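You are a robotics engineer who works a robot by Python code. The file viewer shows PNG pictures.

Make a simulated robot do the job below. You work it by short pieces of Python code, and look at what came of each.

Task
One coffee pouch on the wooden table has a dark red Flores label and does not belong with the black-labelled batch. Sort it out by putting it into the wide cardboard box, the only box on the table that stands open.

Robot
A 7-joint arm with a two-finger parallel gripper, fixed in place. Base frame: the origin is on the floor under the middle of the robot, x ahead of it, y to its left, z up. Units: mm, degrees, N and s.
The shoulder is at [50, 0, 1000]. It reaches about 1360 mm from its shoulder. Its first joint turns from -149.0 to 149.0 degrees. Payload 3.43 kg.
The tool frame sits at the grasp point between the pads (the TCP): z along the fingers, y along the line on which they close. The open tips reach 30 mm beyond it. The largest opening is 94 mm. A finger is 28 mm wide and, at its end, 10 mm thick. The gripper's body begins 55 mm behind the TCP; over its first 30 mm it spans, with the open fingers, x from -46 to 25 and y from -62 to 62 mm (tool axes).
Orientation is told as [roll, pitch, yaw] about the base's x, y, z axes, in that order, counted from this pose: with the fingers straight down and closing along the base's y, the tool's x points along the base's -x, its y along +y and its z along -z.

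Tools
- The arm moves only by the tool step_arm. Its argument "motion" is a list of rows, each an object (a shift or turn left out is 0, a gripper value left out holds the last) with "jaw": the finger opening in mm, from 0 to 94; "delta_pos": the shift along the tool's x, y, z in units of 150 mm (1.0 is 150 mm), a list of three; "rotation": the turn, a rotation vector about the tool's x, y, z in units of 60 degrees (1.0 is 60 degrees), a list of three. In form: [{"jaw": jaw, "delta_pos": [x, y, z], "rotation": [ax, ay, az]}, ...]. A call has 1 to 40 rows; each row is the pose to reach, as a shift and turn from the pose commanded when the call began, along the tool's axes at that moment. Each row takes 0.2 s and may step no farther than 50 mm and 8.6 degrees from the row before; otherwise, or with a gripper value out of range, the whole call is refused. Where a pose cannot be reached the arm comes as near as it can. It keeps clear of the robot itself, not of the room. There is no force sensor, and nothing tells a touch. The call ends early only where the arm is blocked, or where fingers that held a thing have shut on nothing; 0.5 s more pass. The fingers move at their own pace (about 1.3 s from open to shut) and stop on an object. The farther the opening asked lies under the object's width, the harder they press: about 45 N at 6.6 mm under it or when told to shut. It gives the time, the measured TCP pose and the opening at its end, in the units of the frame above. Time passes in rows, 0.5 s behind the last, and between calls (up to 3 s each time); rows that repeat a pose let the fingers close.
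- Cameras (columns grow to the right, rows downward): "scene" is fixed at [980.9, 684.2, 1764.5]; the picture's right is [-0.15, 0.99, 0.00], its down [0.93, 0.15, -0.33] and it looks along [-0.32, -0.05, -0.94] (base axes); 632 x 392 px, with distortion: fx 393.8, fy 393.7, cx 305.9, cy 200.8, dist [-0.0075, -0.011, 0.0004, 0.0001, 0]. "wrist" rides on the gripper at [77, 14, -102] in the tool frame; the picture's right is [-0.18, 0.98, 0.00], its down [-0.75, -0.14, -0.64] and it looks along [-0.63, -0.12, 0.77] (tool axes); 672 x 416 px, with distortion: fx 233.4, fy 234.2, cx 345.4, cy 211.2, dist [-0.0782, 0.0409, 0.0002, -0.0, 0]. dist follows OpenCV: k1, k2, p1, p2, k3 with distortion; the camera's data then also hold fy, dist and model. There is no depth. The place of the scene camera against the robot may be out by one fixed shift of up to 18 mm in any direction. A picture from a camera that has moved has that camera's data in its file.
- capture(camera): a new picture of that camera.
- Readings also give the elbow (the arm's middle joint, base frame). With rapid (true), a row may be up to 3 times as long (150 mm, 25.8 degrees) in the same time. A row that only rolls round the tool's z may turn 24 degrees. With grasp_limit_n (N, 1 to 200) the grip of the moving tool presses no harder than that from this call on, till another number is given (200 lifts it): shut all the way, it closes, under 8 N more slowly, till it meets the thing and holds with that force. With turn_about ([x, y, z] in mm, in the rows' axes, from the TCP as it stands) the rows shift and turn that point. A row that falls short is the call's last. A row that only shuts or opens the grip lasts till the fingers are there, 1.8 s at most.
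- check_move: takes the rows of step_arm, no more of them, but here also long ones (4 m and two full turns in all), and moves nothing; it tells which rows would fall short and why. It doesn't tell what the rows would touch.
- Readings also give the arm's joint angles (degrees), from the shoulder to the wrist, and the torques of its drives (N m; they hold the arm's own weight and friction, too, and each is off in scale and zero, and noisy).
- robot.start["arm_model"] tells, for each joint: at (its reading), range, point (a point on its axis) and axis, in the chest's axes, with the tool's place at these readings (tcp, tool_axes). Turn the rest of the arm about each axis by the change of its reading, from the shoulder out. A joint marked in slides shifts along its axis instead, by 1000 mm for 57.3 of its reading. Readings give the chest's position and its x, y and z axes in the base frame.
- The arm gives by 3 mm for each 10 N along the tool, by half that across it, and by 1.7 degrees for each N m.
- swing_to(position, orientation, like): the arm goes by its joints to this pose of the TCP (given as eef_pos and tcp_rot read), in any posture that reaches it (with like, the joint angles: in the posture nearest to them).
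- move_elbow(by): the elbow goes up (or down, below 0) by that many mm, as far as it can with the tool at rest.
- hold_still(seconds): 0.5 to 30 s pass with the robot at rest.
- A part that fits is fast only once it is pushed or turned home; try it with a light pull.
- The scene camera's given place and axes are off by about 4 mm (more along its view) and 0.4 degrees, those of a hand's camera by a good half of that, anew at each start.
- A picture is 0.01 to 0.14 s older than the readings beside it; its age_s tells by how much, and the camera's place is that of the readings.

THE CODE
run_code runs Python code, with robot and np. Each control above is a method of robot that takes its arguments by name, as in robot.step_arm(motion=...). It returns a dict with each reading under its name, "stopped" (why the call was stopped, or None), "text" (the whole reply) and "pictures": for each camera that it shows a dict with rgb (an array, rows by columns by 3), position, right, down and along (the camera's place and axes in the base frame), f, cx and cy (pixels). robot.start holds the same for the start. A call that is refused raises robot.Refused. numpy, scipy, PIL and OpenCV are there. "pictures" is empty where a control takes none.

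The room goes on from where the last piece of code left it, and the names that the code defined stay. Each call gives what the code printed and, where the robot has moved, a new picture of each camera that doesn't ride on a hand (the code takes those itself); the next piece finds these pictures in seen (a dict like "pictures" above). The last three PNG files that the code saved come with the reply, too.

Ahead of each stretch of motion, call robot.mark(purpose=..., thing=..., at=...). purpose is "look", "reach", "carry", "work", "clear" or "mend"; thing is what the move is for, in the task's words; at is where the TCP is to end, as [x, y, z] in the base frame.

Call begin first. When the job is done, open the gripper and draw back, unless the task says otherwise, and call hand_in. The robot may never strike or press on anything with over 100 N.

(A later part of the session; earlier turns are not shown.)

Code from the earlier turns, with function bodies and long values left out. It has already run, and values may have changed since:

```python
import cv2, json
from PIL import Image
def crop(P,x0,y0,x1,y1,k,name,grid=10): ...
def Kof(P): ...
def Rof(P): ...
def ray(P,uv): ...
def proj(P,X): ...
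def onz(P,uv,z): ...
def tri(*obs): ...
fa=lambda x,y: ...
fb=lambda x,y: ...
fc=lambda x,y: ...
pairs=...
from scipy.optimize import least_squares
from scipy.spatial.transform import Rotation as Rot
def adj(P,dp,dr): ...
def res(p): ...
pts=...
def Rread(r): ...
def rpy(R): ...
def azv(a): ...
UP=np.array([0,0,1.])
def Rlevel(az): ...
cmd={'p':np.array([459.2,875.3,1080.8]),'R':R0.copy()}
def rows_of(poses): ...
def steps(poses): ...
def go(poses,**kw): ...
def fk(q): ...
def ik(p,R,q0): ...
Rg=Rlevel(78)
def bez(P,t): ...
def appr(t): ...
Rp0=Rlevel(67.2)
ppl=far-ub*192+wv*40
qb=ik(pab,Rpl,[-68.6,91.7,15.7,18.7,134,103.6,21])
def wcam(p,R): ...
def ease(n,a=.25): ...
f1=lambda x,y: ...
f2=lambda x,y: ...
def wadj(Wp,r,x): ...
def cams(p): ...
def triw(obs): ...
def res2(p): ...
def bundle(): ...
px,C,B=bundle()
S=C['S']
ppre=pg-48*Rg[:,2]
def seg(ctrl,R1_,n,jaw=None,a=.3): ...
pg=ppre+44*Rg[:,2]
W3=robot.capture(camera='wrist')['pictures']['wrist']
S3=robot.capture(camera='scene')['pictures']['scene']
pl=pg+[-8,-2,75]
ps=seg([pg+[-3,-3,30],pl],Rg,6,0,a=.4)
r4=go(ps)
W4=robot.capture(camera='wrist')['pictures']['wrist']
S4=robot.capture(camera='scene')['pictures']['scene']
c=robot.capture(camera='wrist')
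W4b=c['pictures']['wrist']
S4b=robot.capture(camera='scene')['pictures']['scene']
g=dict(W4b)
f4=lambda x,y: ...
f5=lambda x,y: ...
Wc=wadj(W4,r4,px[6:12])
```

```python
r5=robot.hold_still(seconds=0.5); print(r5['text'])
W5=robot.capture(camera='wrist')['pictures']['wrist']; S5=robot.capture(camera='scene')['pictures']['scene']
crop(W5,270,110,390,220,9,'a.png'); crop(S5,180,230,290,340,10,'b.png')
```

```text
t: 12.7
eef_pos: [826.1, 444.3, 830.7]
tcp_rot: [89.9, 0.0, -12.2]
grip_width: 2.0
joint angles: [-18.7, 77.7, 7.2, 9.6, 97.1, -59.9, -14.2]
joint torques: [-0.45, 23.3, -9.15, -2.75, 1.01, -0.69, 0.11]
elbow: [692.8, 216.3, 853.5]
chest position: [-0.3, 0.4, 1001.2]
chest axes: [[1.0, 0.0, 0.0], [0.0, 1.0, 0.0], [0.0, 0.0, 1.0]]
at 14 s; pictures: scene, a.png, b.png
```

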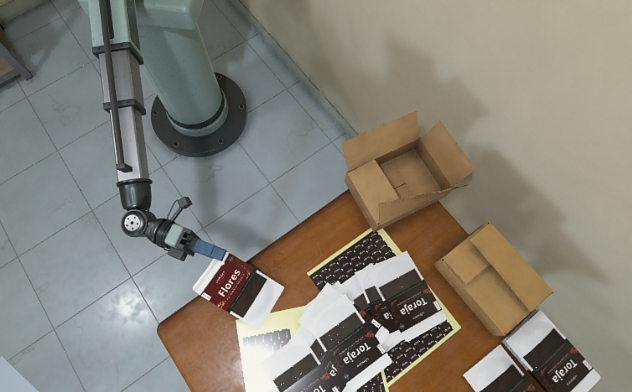

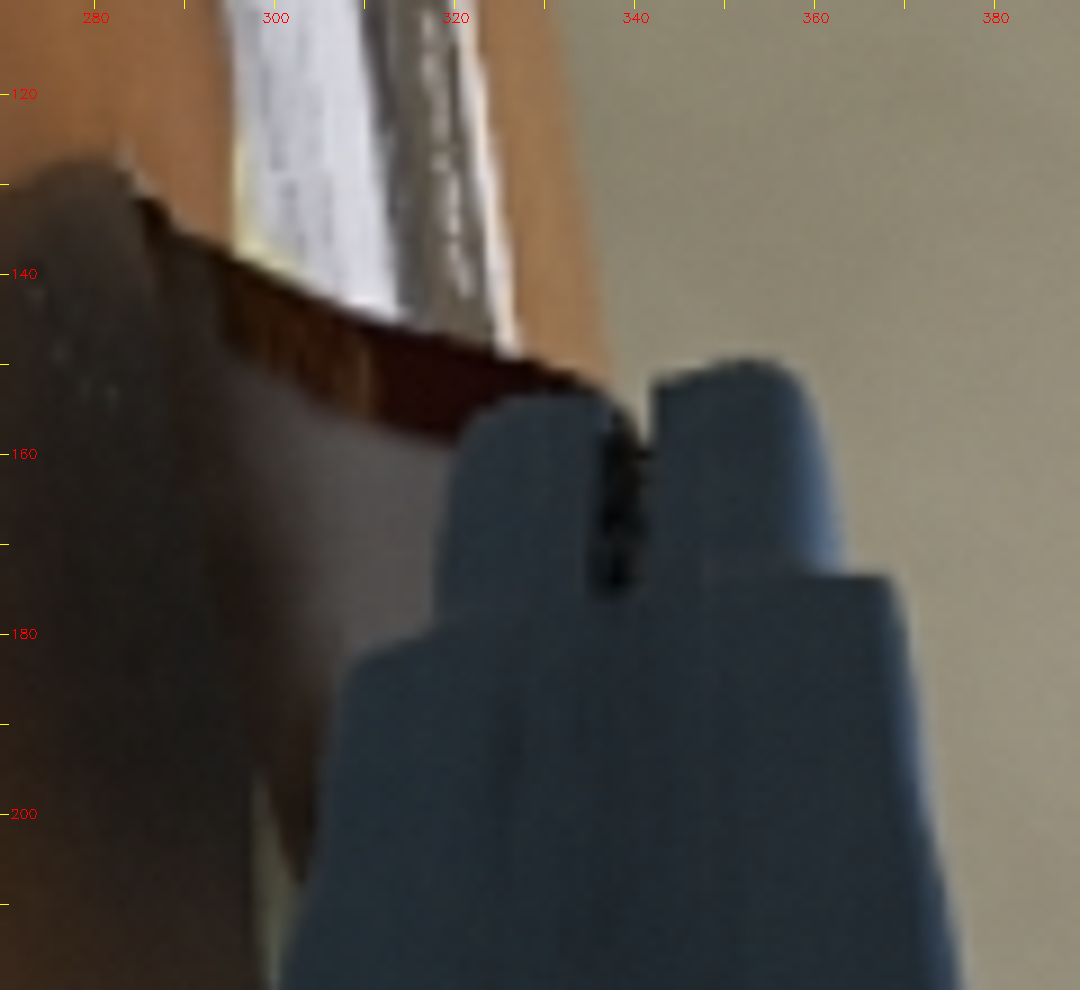

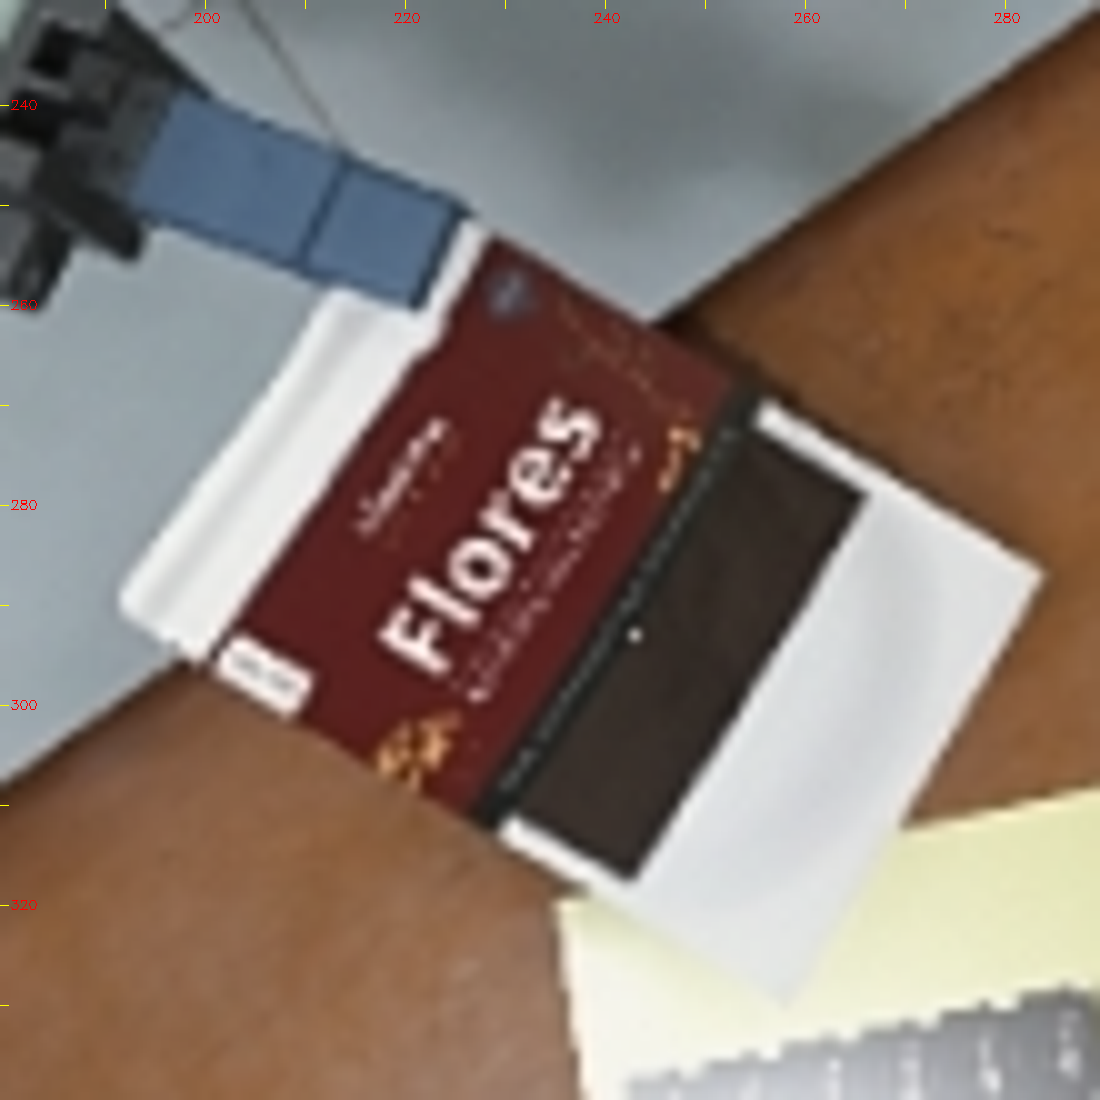

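```python
O=B['rim_AB'].copy(); O[2]=0
a=(B['rim_AC']-B['rim_AB']); a[2]=0; Lb=np.linalg.norm(a); a/=Lb; wv=np.cross(UP,a)
def box(X): X=np.array(X)-O; return np.array([X@a,X@wv,X[2]])
def unbox(s,w,z): return O+s*a+w*wv+z*UP
for k in pairs: print(k,box(B[k]))
print('rim_BD',box(onz(S,fb(1020,705),815)),'flapD_R',box(onz(S,fb(1160,678),893)),'flapC_2',box(onz(S,fb(592,785),825)),'in1',box(onz(S,pts['in1'],754)),'in2',box(onz(S,pts['in2'],754)))
def Rbox(th,yaw=0):
    th=np.radians(th); ub=a*np.cos(th)-UP*np.sin(th)
    return Rot.from_euler('z',yaw,degrees=True).as_matrix()@np.array([wv,np.cross(ub,wv),ub]).T@Rp0.T@Rg
for th in (30,45,60,75):
    for s_,z_ in ((60,1125),(90,1125),(60,950),(50,860)):
        p=unbox(s_,112,z_); R=Rbox(th); wr=p-200*R[:,2]
        print(th,s_,z_,ik(p,R,qb),round((735-(wr[1]-wr[0]))/1.414))
```

```text
flapA_L [220.2 -55.9 882.1]
flapA_R [  3.2 -42.6 889. ]
flapB_1 [-32.2   9.8 893. ]
flapB_2 [-29.6 163.  891. ]
rim_AB [  0.    0.  812.1]
rim_AC [225.4   0.  814.9]
flapC_1 [146.5   3.1 824.6]
slit [ 84.6  82.7 757.2]
sheet [441.6 171.5 750.8]
flapD_L [224.6 127.2 894.2]
rim_CD [228.2 157.6 819.1]
rim_BD [  6.4 165.2 815. ] flapD_R [  6.1 189.2 893. ] flapC_2 [148.4 124.8 825. ] in1 [ -0.1   4.7 754. ] in2 [  4.7 146.8 754. ]
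30 60 1125 [-70.6 101.3  16.8  19.8 117.3 113.9   6.4] 72
30 90 1125 [-69.3 101.5  16.3  19.3 117.3 112.8   5.6] 102
30 60 950 [-70.6  92.5  16.2  19.2 120.4 109.6  14.7] 72
30 50 860 [-71.1  87.9  16.4  19.4 121.8 107.6  19.1] 62
45 60 1125 [-69.3 103.5  16.6  19.6 132.3 111.6  12.5] 103
45 90 1125 [-67.9 103.7  16.1  19.1 132.2 110.8  11.4] 133
45 60 950 [-69.3  94.6  15.8  18.8 134.5 105.5  19.3] 103
45 50 860 [-69.7  89.9  15.8  18.8 135.4 102.5  23.1] 93
60 60 1125 [-67.4 105.3  16.2  19.2 147.  108.   17.8] 143
60 90 1125 [-66.  105.5  15.8  18.8 147.  107.4  16.5] 173
60 60 950 [-67.4  96.4  15.3  18.3 148.2 100.4  22.7] 143
60 50 860 [-67.9  91.6  15.2  18.2 148.6  96.6  25.7] 133
75 60 1125 [-65.2 106.6  15.7  18.7 161.3 103.2  21.9] 190
75 90 1125 [-63.8 106.8  15.4  18.4 161.4 102.9  20.5] 220
75 60 950 [-65.2  97.5  14.7  17.7 161.7  94.6  24.8] 190
75 50 860 [-65.7  92.7  14.6  17.6 161.8  90.1  26.8] 180
at 14 s; pictures: none, as the robot has not moved
```

```python
qa=ik(cmd['p'],cmd['R'],r5['joint angles']); print(qa)
pab=unbox(55,114,1120); Rab=Rbox(60); qb=ik(pab,Rab,qb)
def carry(n,ea):
    out=[];qs=[];q=qa.copy()
    for t in ease(n,ea):
        p=bez([cmd['p'],cmd['p']+[25,70,220],[760,760,1135],pab],t)
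        h=t**1.35
        qw=qa[4:]+(qb[4:]-qa[4:])*h
        f=lambda x:fk(np.r_[x[0],x[1],x[2],x[2]+2.4,qw])[0]-p
        x=least_squares(f,q[:3]).x; q=np.r_[x[0],x[1],x[2],x[2]+2.4,qw]
        out.append((p,fk(q)[1],None)); qs.append(q)
    return out,qs
ps,qs=carry(32,.15)
for (p,R,_),q in zip(ps,qs): print(p,R[:,2]*100,q)
print(steps(ps)); print(robot.check_move(motion=rows_of(ps))['text'])
```

```text
[-18.7  77.7   7.2   9.6  97.2 -60.  -14.3]
[826.5 445.7 833. ] [20.9 97.8  0.1] [-18.8  77.8   7.2   9.6  97.3 -60.  -14.2]
[827.3 448.2 840.5] [21.4 97.7  0.6] [-19.   78.3   7.2   9.6  97.4 -59.4 -14.2]
[828.4 452.7 852.8] [22.8 97.4  1.3] [-19.4  79.1   7.1   9.5  97.8 -58.3 -13.9]
[829.5 459.7 869.4] [25.3 96.7  2.4] [-20.1  80.1   7.    9.4  98.4 -56.2 -13.5]
[830.2 469.6 889.9] [29.  95.6  3.8] [-21.1  81.4   6.9   9.3  99.3 -53.  -12.9]
[830.  481.3 910.8] [33.4 94.1  5.2] [-22.3  82.6   6.7   9.1 100.5 -49.1 -12.2]
[828.9 494.3 930.7] [38.1 92.2  6.7] [-23.8  83.9   6.6   9.  101.8 -44.8 -11.3]
[826.8 508.3 949.5] [42.9 90.   8. ] [-25.4  85.    6.5   8.9 103.1 -40.2 -10.4]
[823.8 523.4 967.2] [47.8 87.4  9.1] [-27.2  86.2   6.4   8.8 104.6 -35.2  -9.5]
[819.9 539.5 984. ] [52.7 84.4  9.8] [-29.1  87.3   6.3   8.7 106.2 -30.   -8.5]
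[815.  556.4 999.7] [57.5 81.2 10.2] [-31.2  88.4   6.3   8.7 107.8 -24.6  -7.4]
[ 809.2  574.1 1014.4] [62.2 77.6 10.1] [-33.4  89.6   6.3   8.7 109.5 -18.9  -6.3]
[ 802.4  592.6 1028.1] [66.8 73.9  9.3] [-35.7  90.7   6.3   8.7 111.2 -13.   -5.2]
[ 794.7  611.8 1040.8] [71.1 69.8  7.9] [-38.1  91.9   6.4   8.8 113.   -6.9  -4. ]
[ 786.   631.6 1052.6] [75.2 65.6  5.8] [-40.5  93.    6.6   9.  114.9  -0.7  -2.8]
[ 776.4  651.9 1063.4] [79.  61.2  2.8] [-43.   94.2   6.8   9.2 116.8   5.8  -1.6]
[ 765.8  672.7 1073.2] [82.4 56.7 -1. ] [-45.4  95.5   7.1   9.5 118.7  12.4  -0.3]
[ 754.3  693.9 1082.1] [85.2 52.  -5.7] [-47.8  96.7   7.4   9.8 120.8  19.2   1. ]
[ 741.9  715.4 1090.1] [ 87.4  47.2 -11.3] [-50.2  97.9   7.8  10.2 122.8  26.1   2.4]
[ 728.5  737.1 1097.1] [ 88.9  42.2 -17.7] [-52.5  99.1   8.3  10.7 124.9  33.2   3.7]
[ 714.1  759.1 1103.2] [ 89.6  36.9 -24.8] [-54.7 100.3   8.9  11.3 127.1  40.4   5.1]
[ 698.8  781.2 1108.5] [ 89.2  31.4 -32.6] [-56.8 101.4   9.6  12.  129.2  47.8   6.5]
[ 682.6  803.3 1112.8] [ 87.6  25.5 -40.9] [-58.7 102.5  10.3  12.7 131.5  55.3   8. ]
[ 665.4  825.4 1116.3] [ 84.8  19.2 -49.3] [-60.5 103.4  11.1  13.5 133.7  62.9   9.5]
[ 647.2  847.4 1118.9] [ 80.7  12.4 -57.7] [-62.1 104.1  12.   14.4 136.   70.7  11. ]
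[ 628.1  869.3 1120.6] [ 75.2   4.9 -65.8] [-63.5 104.7  12.9  15.3 138.4  78.5  12.5]
[ 608.1  890.9 1121.5] [ 68.3  -3.3 -73. ] [-64.8 105.1  13.9  16.3 140.7  86.5  14. ]
[ 588.5  910.8 1121.6] [ 60.6 -11.6 -78.7] [-65.9 105.3  14.9  17.3 143.   94.1  15.5]
[ 572.6  926.1 1121.2] [ 53.9 -18.5 -82.1] [-66.7 105.2  15.6  18.  144.7 100.   16.6]
[ 561.   937.  1120.6] [ 48.8 -23.7 -84. ] [-67.2 105.1  16.2  18.6 146.  104.3  17.5]
[ 553.9  943.4 1120.2] [ 45.6 -26.8 -84.8] [-67.5 105.   16.5  18.9 146.8 106.9  18. ]
[ 551.5  945.5 1120. ] [ 44.5 -27.9 -85.1] [-67.6 105.   16.6  19.  147.  107.8  18.1]
(np.float64(29.50079970579465), np.float64(7.509135120287674))
every row is in reach
at 16 s; pictures: scene
```

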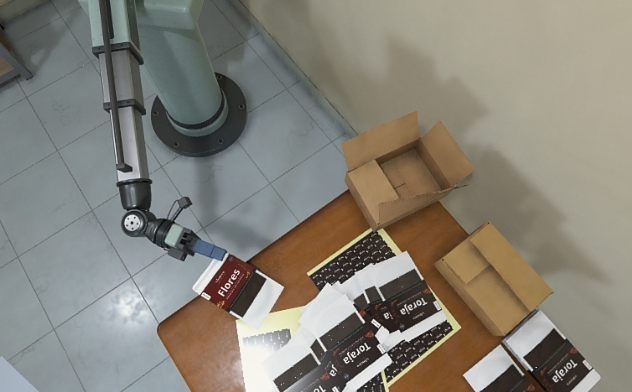

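```python
def carry(n,ea,ex):
    out=[];qs=[];q=qa.copy()
    for t in ease(n,ea):
        p=bez([cmd['p'],cmd['p']+[55,115,200],[760,770,1135],pab],t)
        qw=qa[4:]+(qb[4:]-qa[4:])*t**ex
        f=lambda x:fk(np.r_[x[0],x[1],x[2],x[2]+2.4,qw])[0]-p
        x=least_squares(f,q[:3]).x; q=np.r_[x[0],x[1],x[2],x[2]+2.4,qw]
        out.append((p,fk(q)[1],None)); qs.append(q)
    return out,np.array(qs)
for ex in np.arange(1.25,1.4,.01):
    ps,qs=carry(32,.15,ex); m=np.abs(qs[:,5]).min()
    if 1.6<m<2.4: break
print(ex,m,steps(ps)); ck=robot.check_move(motion=rows_of(ps))['text']; print(ck)
if ck=='every row is in reach':
    robot.mark(purpose='carry',thing='Flores coffee pouch',at=unbox(45,114,860).round().tolist())
    r6=go(ps)
    W6=robot.capture(camera='wrist')['pictures']['wrist']; S6=robot.capture(camera='scene')['pictures']['scene']
    Image.fromarray(W6['rgb']).resize((1344,832),Image.LANCZOS).save('a.png')
    crop(S6,320,40,560,260,5,'b.png')
```

```text
1.25 2.202801816223719 (np.float64(28.823997936076836), np.float64(6.994763181275387))
every row is in reach
t: 22.5
eef_pos: [550.1, 945.1, 1120.2]
tcp_rot: [30.3, 9.4, -137.3]
grip_width: 1.3
joint angles: [-67.6, 105.1, 16.7, 18.8, 147.1, 107.7, 18.0]
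joint torques: [-0.33, 32.29, 9.72, 10.46, -0.75, -0.4, 0.17]
elbow: [424.7, 913.8, 1263.9]
joints allow a turn about the tool's z of: [130.0, -190.0]
chest position: [-0.3, 0.4, 1001.2]
chest axes: [[1.0, 0.0, 0.0], [0.0, 1.0, 0.0], [0.0, 0.0, 1.0]]
stopped None cmd [ 551.5  945.5 1120. ] [  30.4    9.3 -137.5]
at 24 s; pictures: scene, a.png, b.png
```

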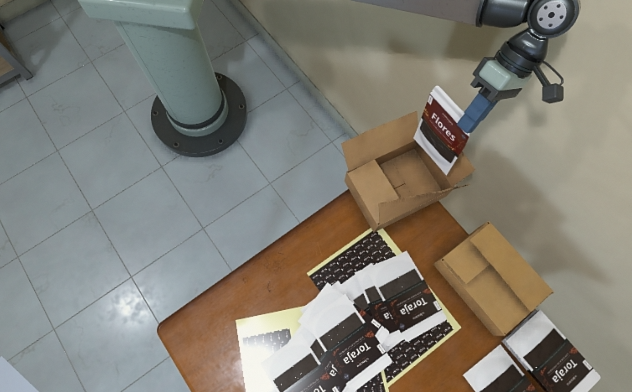

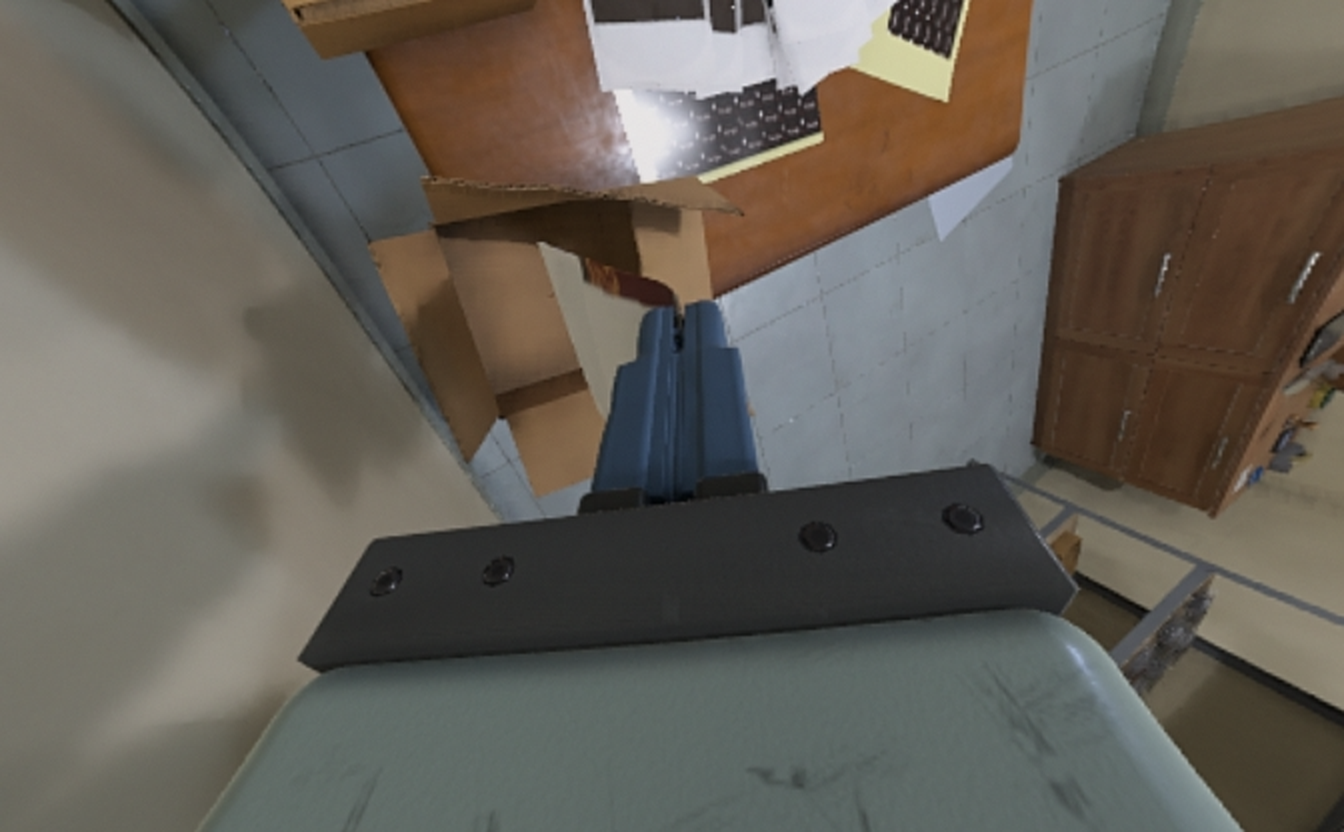

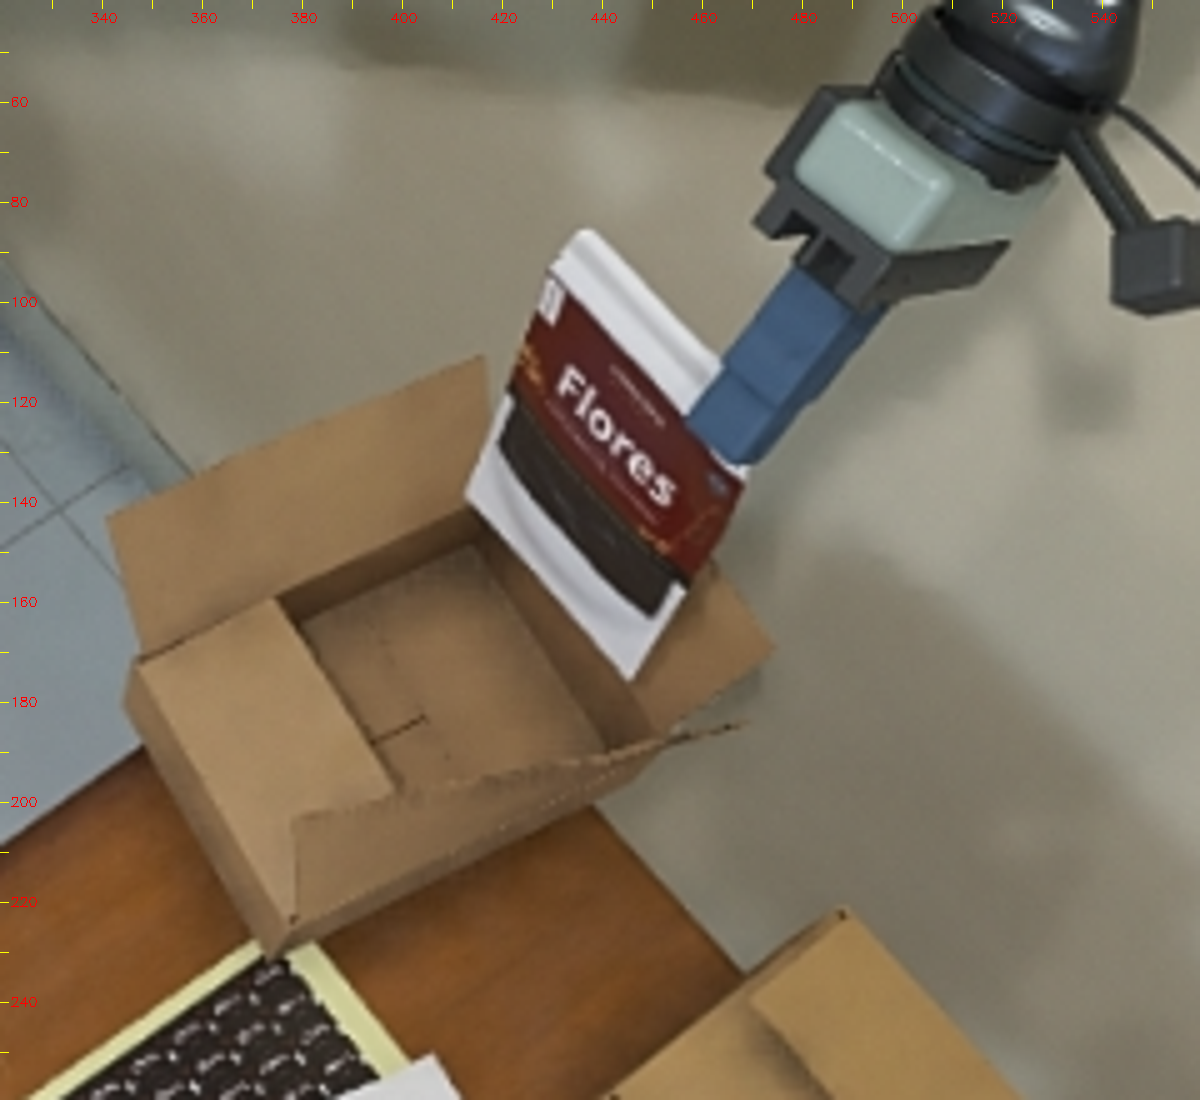

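```python
W6=robot.capture(camera='wrist')['pictures']['wrist']; S6=robot.capture(camera='scene')['pictures']['scene']
g=dict(W6); g['rgb']=(255*(W6['rgb']/255.)**.7).astype(np.uint8)
crop(g,175,55,425,260,6,'a.png'); crop(S6,380,70,510,200,9,'b.png')
```

```text
at 28 s; pictures: a.png, b.png
```

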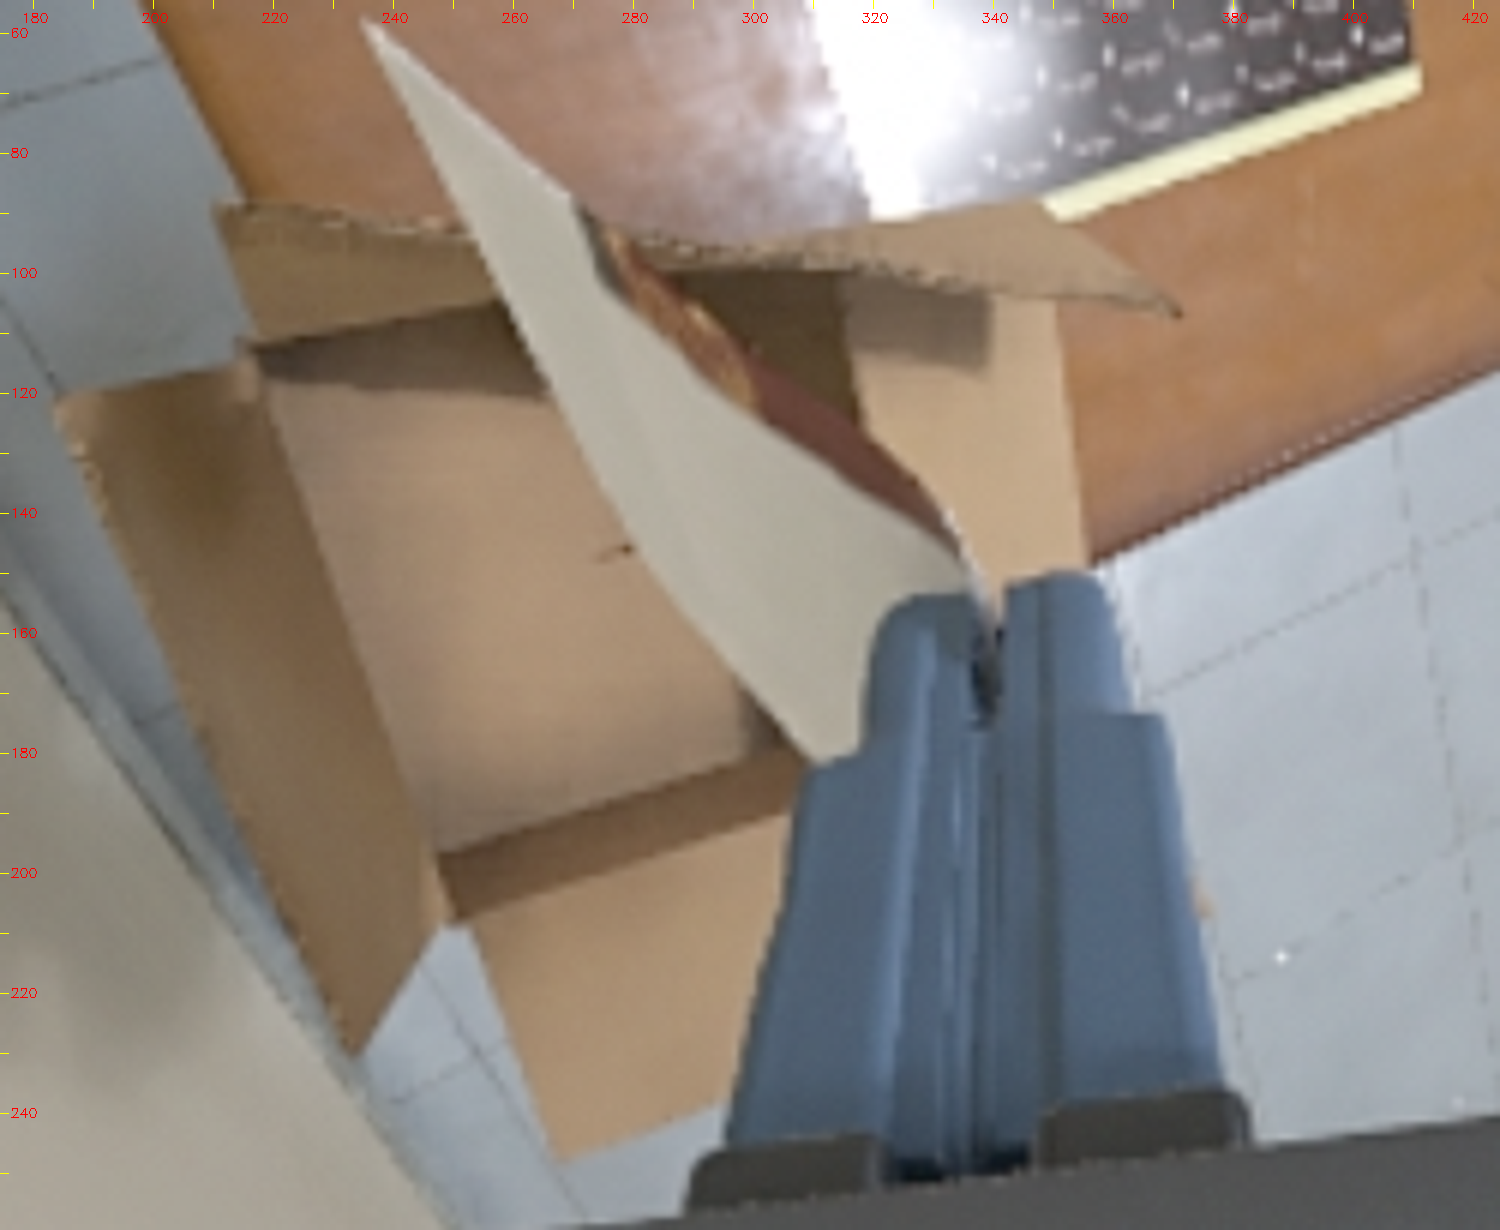

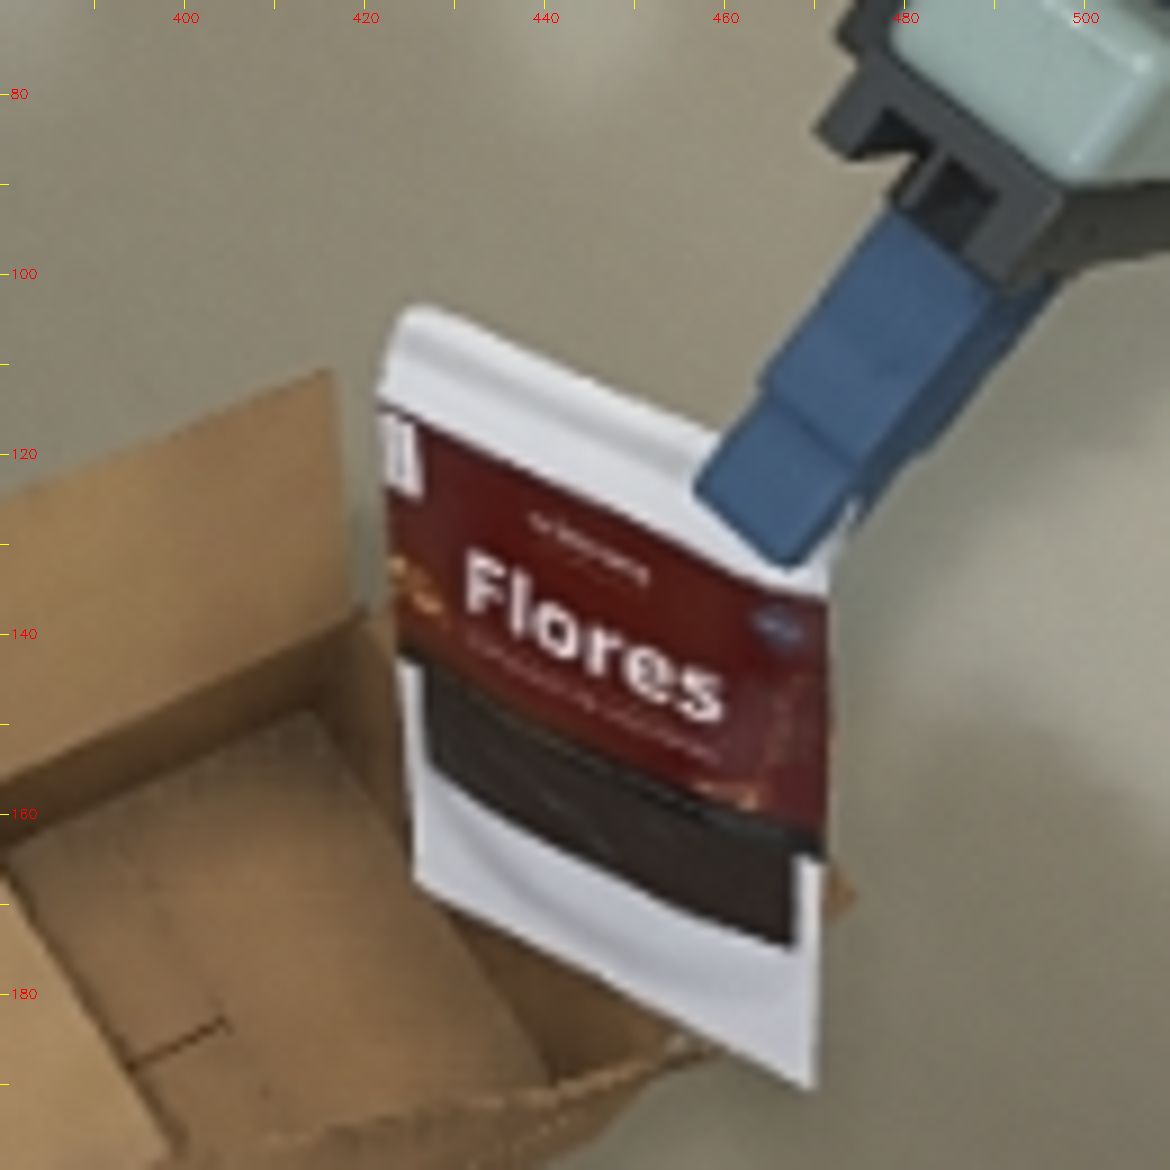

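```python
f6=lambda x,y:(175+x/6-.5,55+y/6-.5); f7=lambda x,y:(380+x/9-.5,70+y/9-.5)
Wc=wadj(W6,r6,px[6:12])
BR,e1=tri((S,f7(815,1090)),(Wc,f6(362,17))); BL,e2=tri((S,f7(415,882)),(Wc,f6(655,580)))
print('BR',box(BR),e1,'BL',box(BL),e2,np.linalg.norm(BR-BL))
print('labBR',box(tri((S,f7(824,860)),(Wc,f6(572,197)))[0]),'labTR',box(tri((S,f7(828,596)),(Wc,f6(942,508)))[0]))
for k,s_,w_ in [('flapD_R',fb(1160,678),f6(213,204)),('flapD_L',fb(430,828),f6(1183,317)),('rimBD',fb(1020,705),f6(243,345)),('rimAB',fb(762,303),f6(450,922)),('flapB2',fb(1202,558),f6(52,400)),('flapB1',fb(918,160),f6(355,1060))]:
    X,e=tri((S,s_),(Wc,w_)); print(k,box(X),e)
print('flapC edge',box(onz(Wc,f6(842,285),825)),box(onz(Wc,f6(862,425),825)),'D top',[box(onz(Wc,f6(*x),893)) for x in ((470,236),(700,255),(900,272))])
S7=robot.capture(camera='scene')['pictures']['scene']
gr=lambda P:cv2.cvtColor(P['rgb'],cv2.COLOR_RGB2GRAY)
p0=np.float32([f7(790,940),f7(440,765),f7(600,650)]).reshape(-1,1,2)
p1_,st,er=cv2.calcOpticalFlowPyrLK(gr(S6),gr(S7),p0,None,winSize=(13,13),maxLevel=2)
sh=(p1_-p0).reshape(-1,2); print('shift',sh,er.ravel())
ok=np.abs(sh).max()<5 and e1.max()<4 and e2.max()<5 and abs(np.linalg.norm(BR-BL)-119)<10
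print(ok)
if ok:
    bl,br=box(BL),box(BR)
    d=np.array([124-max(bl[0],br[0]),143-br[1]-2*max(0,sh[0]@[.55,.83]),785-bl[2]]); print(d)
    pe=cmd['p']+d[0]*a+d[1]*wv+d[2]*UP
    ps=seg([pe-d[2]*.8*UP,pe-d[2]*.5*UP,pe],cmd['R'],11); print(steps(ps))
    r7=go(ps)
    S7=robot.capture(camera='scene')['pictures']['scene']
W7=robot.capture(camera='wrist')['pictures']['wrist']
Image.fromarray(W7['rgb']).resize((1344,832),Image.LANCZOS).save('a.png')
crop(S7,330,70,510,245,7,'b.png')
```

```text
BR [ 46.7 210.9 949.6] [1.3 1.3] BL [ 76.  103.  895.3] [0.7 0.7] 124.29731834896295
labBR [  55.5  175.6 1026. ] labTR [  65.8  139.6 1100.9]
flapD_R [ 15.1 192.3 909.1] [1.1 1.1]
flapD_L [226.6 129.  899.6] [1. 1.]
rimBD [ 10.5 168.1 823.4] [1.7 1.7]
rimAB [  2.9   7.7 819.9] [2.7 2.7]
flapB2 [-24.6 166.  900. ] [1.7 1.7]
flapB1 [-28.4  11.7 894.2] [2.7 2.7]
flapC edge [164.  151.9 825. ] [160.8 114.  825. ] D top [array([ 60. , 180.2, 893. ]), array([107. , 167.3, 893. ]), array([153.6, 154.7, 893. ])]
shift [[ 0. -0.]
 [-0. -0.]
 [-0. -0.]] [0.7 0.5 0.6]
True
[  48.   -67.9 -110.3]
(np.float64(21.353892834868915), np.float64(1.5083106486133665e-14))
t: 30.2
eef_pos: [525.8, 866.2, 1010.2]
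tcp_rot: [30.3, 9.4, -137.4]
grip_width: 1.3
joint angles: [-67.2, 100.2, 13.7, 15.7, 147.9, 103.4, 20.4]
joint torques: [0.0, 30.51, 6.27, 8.02, -0.77, -0.47, 0.14]
elbow: [396.6, 830.1, 1161.5]
joints allow a turn about the tool's z of: [150.0, -190.0]
chest position: [-0.3, 0.4, 1001.2]
chest axes: [[1.0, 0.0, 0.0], [0.0, 1.0, 0.0], [0.0, 0.0, 1.0]]
stopped None cmd [ 526.2  866.3 1009.7] [  30.4    9.3 -137.5]
at 30 s; pictures: scene, a.png, b.png
```

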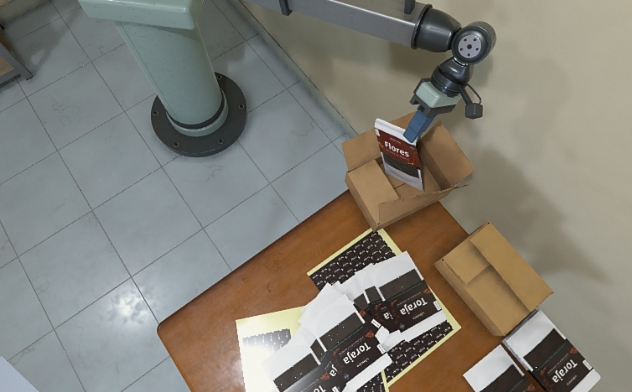

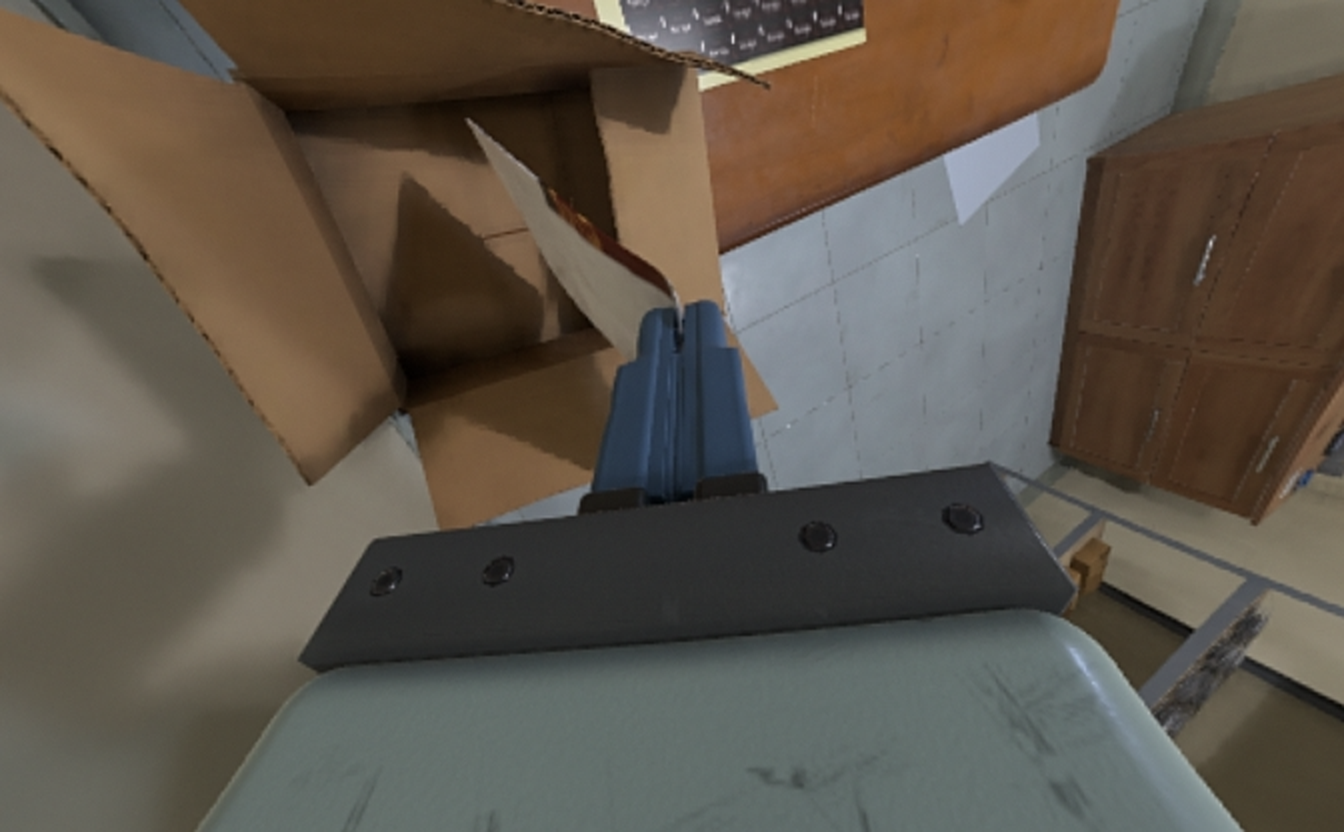

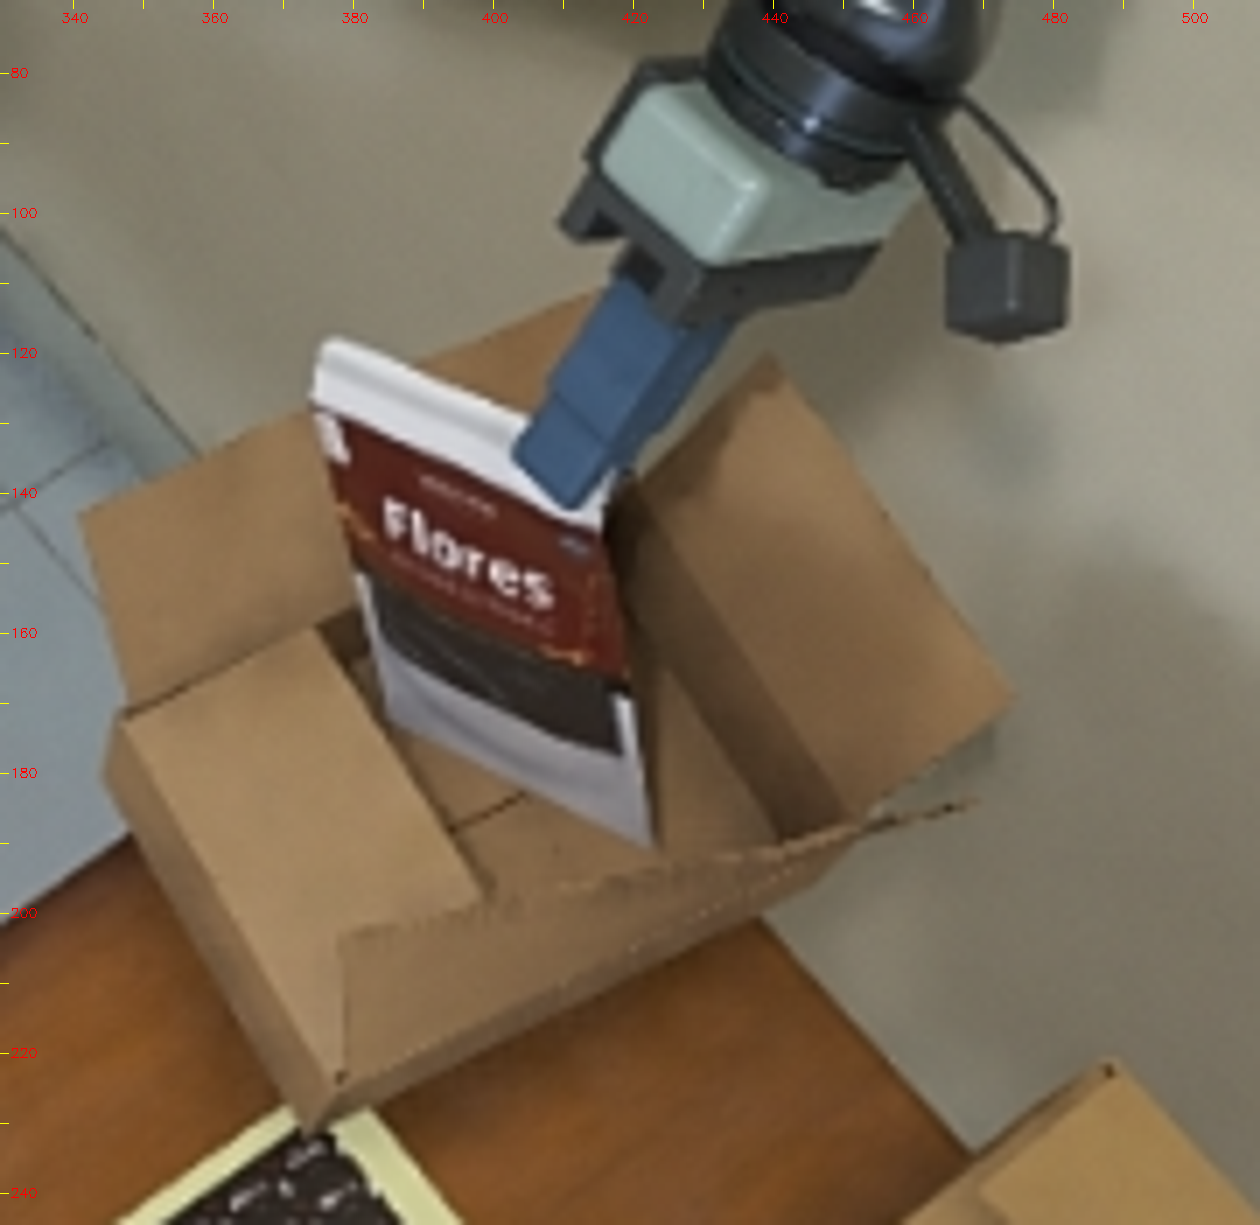

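```python
piv_t=np.array([7,0,24.]); FL=757
pv0=box(cmd['p']+cmd['R']@piv_t); print(pv0)
def pose_piv(s,w,h,th,jaw=None):
    R=Rbox(th); return (unbox(s,w,FL+h)-R@piv_t,R,jaw)
from scipy.interpolate import PchipInterpolator
key=np.array([[pv0[0],pv0[1],pv0[2]-FL],[121,64,205],[116,88,195],[92,116,179],[58,129,157],[26,132,128]])
tk=np.r_[0,np.cumsum(np.linalg.norm(np.diff(key,axis=0),axis=1))]; tk/=tk[-1]
sp_=PchipInterpolator(tk,key)
ps=[pose_piv(*sp_(t),60) for t in ease(20,.15)]
print(steps(ps)); ck=robot.check_move(motion=rows_of(ps))['text']; print(ck)
p,R,_=ps[-1]; print([box(p+R@np.array(c)) for c in ((25,-52,-55),(-46,-52,-55),(0,-18,0),(0,-22,-55))]); wr=p-200*R[:,2]; print('wall',(735-(wr[1]-wr[0]))/1.414)
if ck=='every row is in reach':
    robot.mark(purpose='carry',thing='Flores coffee pouch',at=pose_piv(58,132,70,78)[0].round().tolist())
    r8=go(ps)
    S8=robot.capture(camera='scene')['pictures']['scene']; W8=robot.capture(camera='wrist')['pictures']['wrist']
    g=(255*(W8['rgb']/255.)**.7).astype(np.uint8); Image.fromarray(g).resize((1344,832),Image.LANCZOS).save('a.png')
    crop(S8,330,70,510,245,7,'b.png')
```

```text
[114.1  57.5 990.4]
(np.float64(11.972718967722779), np.float64(1.8290397174876087e-06))
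every row is in reach
[array([-59.5, 134.9, 929.1]), array([-52.9,  65.1, 917.6]), array([ -0.7, 120.6, 895.3]), array([-31.2, 110.3, 940.1])]
wall 99.8090004288605
t: 34.6
eef_pos: [531.5, 981.4, 905.5]
tcp_rot: [30.3, 9.5, -137.4]
grip_width: 0.2
joint angles: [-69.2, 93.9, 16.5, 18.5, 148.6, 98.9, 25.6]
joint torques: [0.45, 33.29, 1.84, 4.38, -0.81, -0.28, 0.14]
elbow: [409.8, 943.5, 1067.3]
joints allow a turn about the tool's z of: [140.0, -190.0]
chest position: [-0.3, 0.4, 1001.2]
chest axes: [[1.0, 0.0, 0.0], [0.0, 1.0, 0.0], [0.0, 0.0, 1.0]]
stopped None cmd [532.6 981.5 904.3] [  30.4    9.3 -137.5]
at 36 s; pictures: scene, a.png, b.png
```

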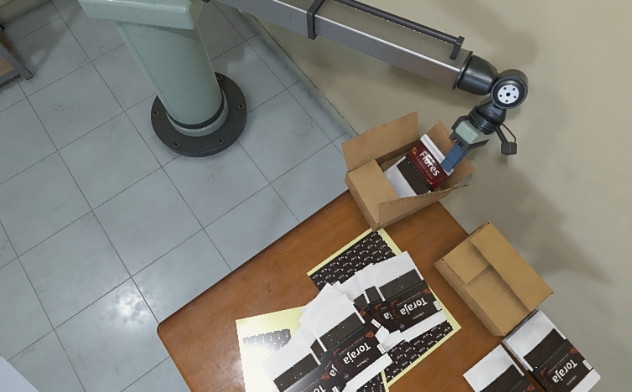

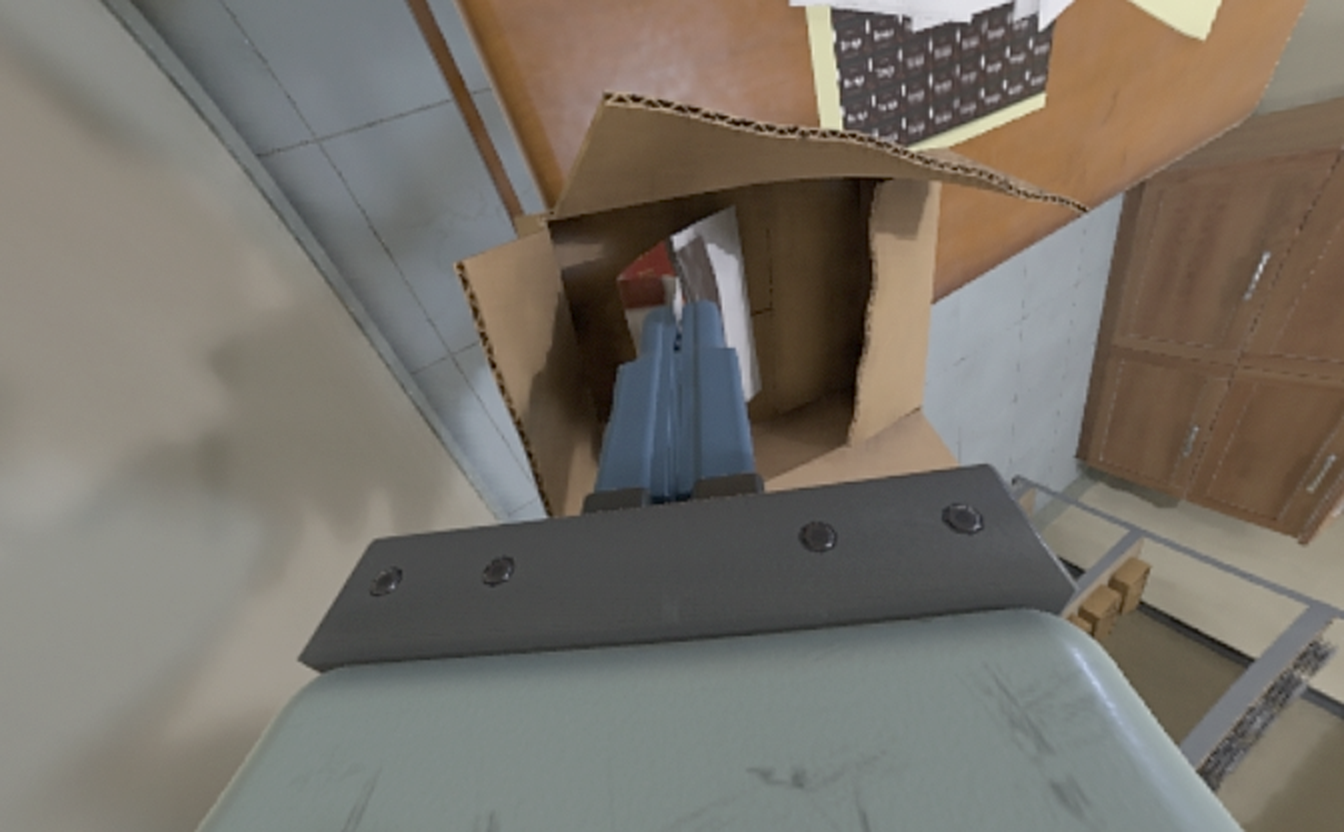

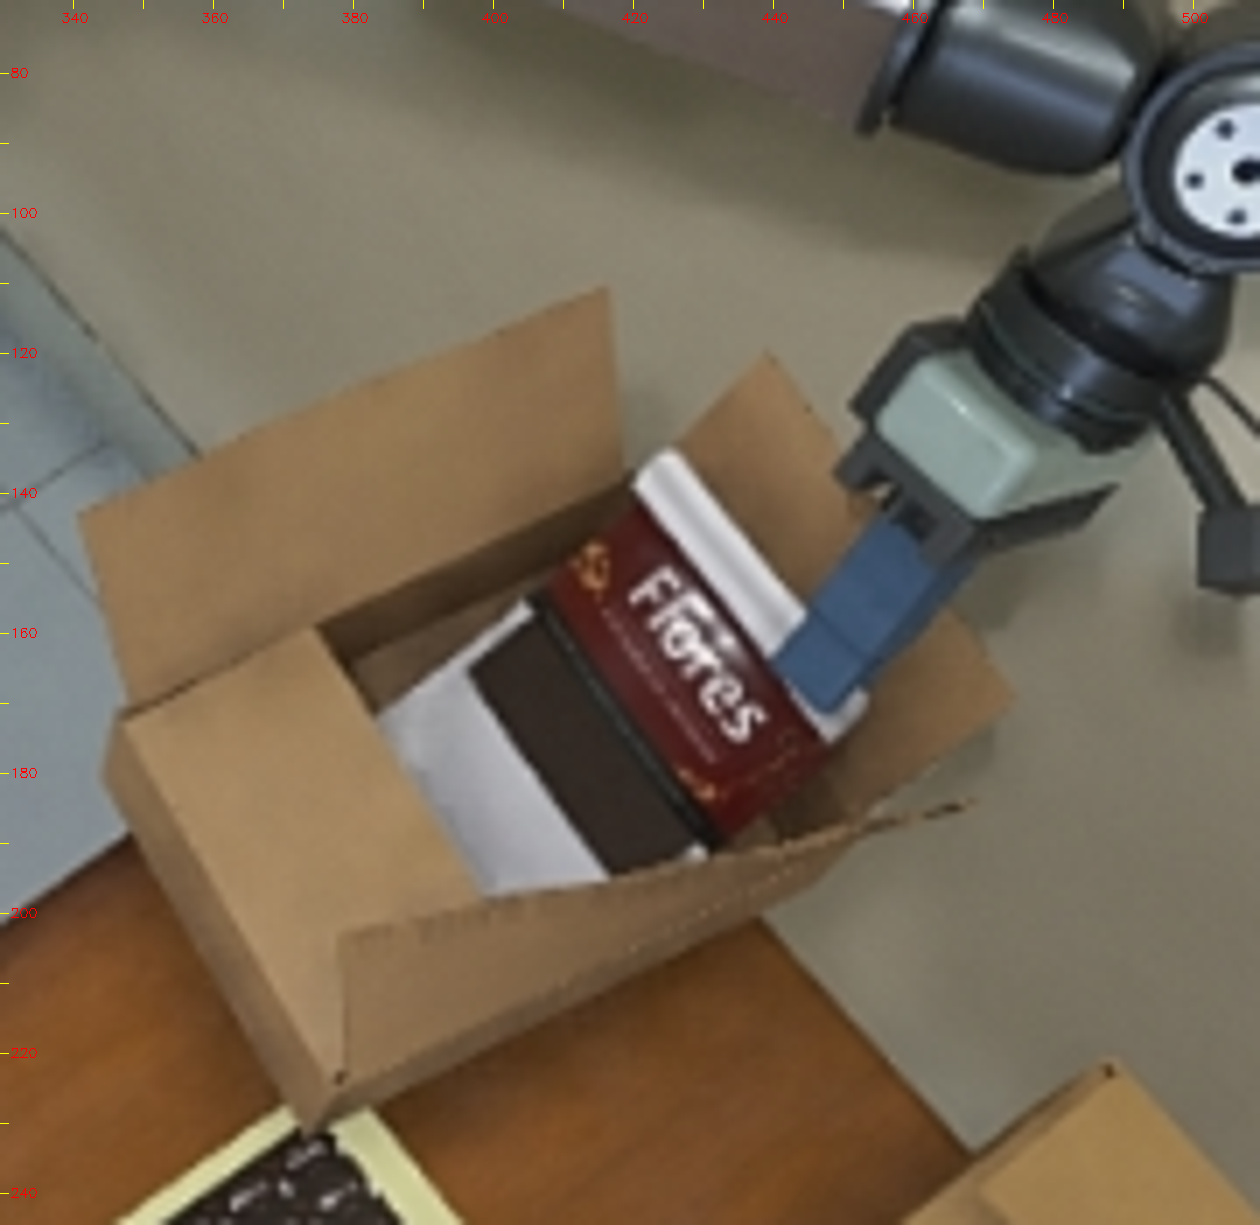

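```python
S9=robot.capture(camera='scene')['pictures']['scene']; W9=robot.capture(camera='wrist')['pictures']['wrist']
g=dict(W9); g['rgb']=(255*(W9['rgb']/255.)**.6).astype(np.uint8)
crop(g,250,70,480,260,6,'a.png'); crop(S9,370,110,490,220,10,'b.png')
g=dict(W8); g['rgb']=(255*(W8['rgb']/255.)**.6).astype(np.uint8)
crop(g,250,70,480,260,6,'c.png')
```

```text
at 40 s; pictures: a.png, b.png, c.png
```

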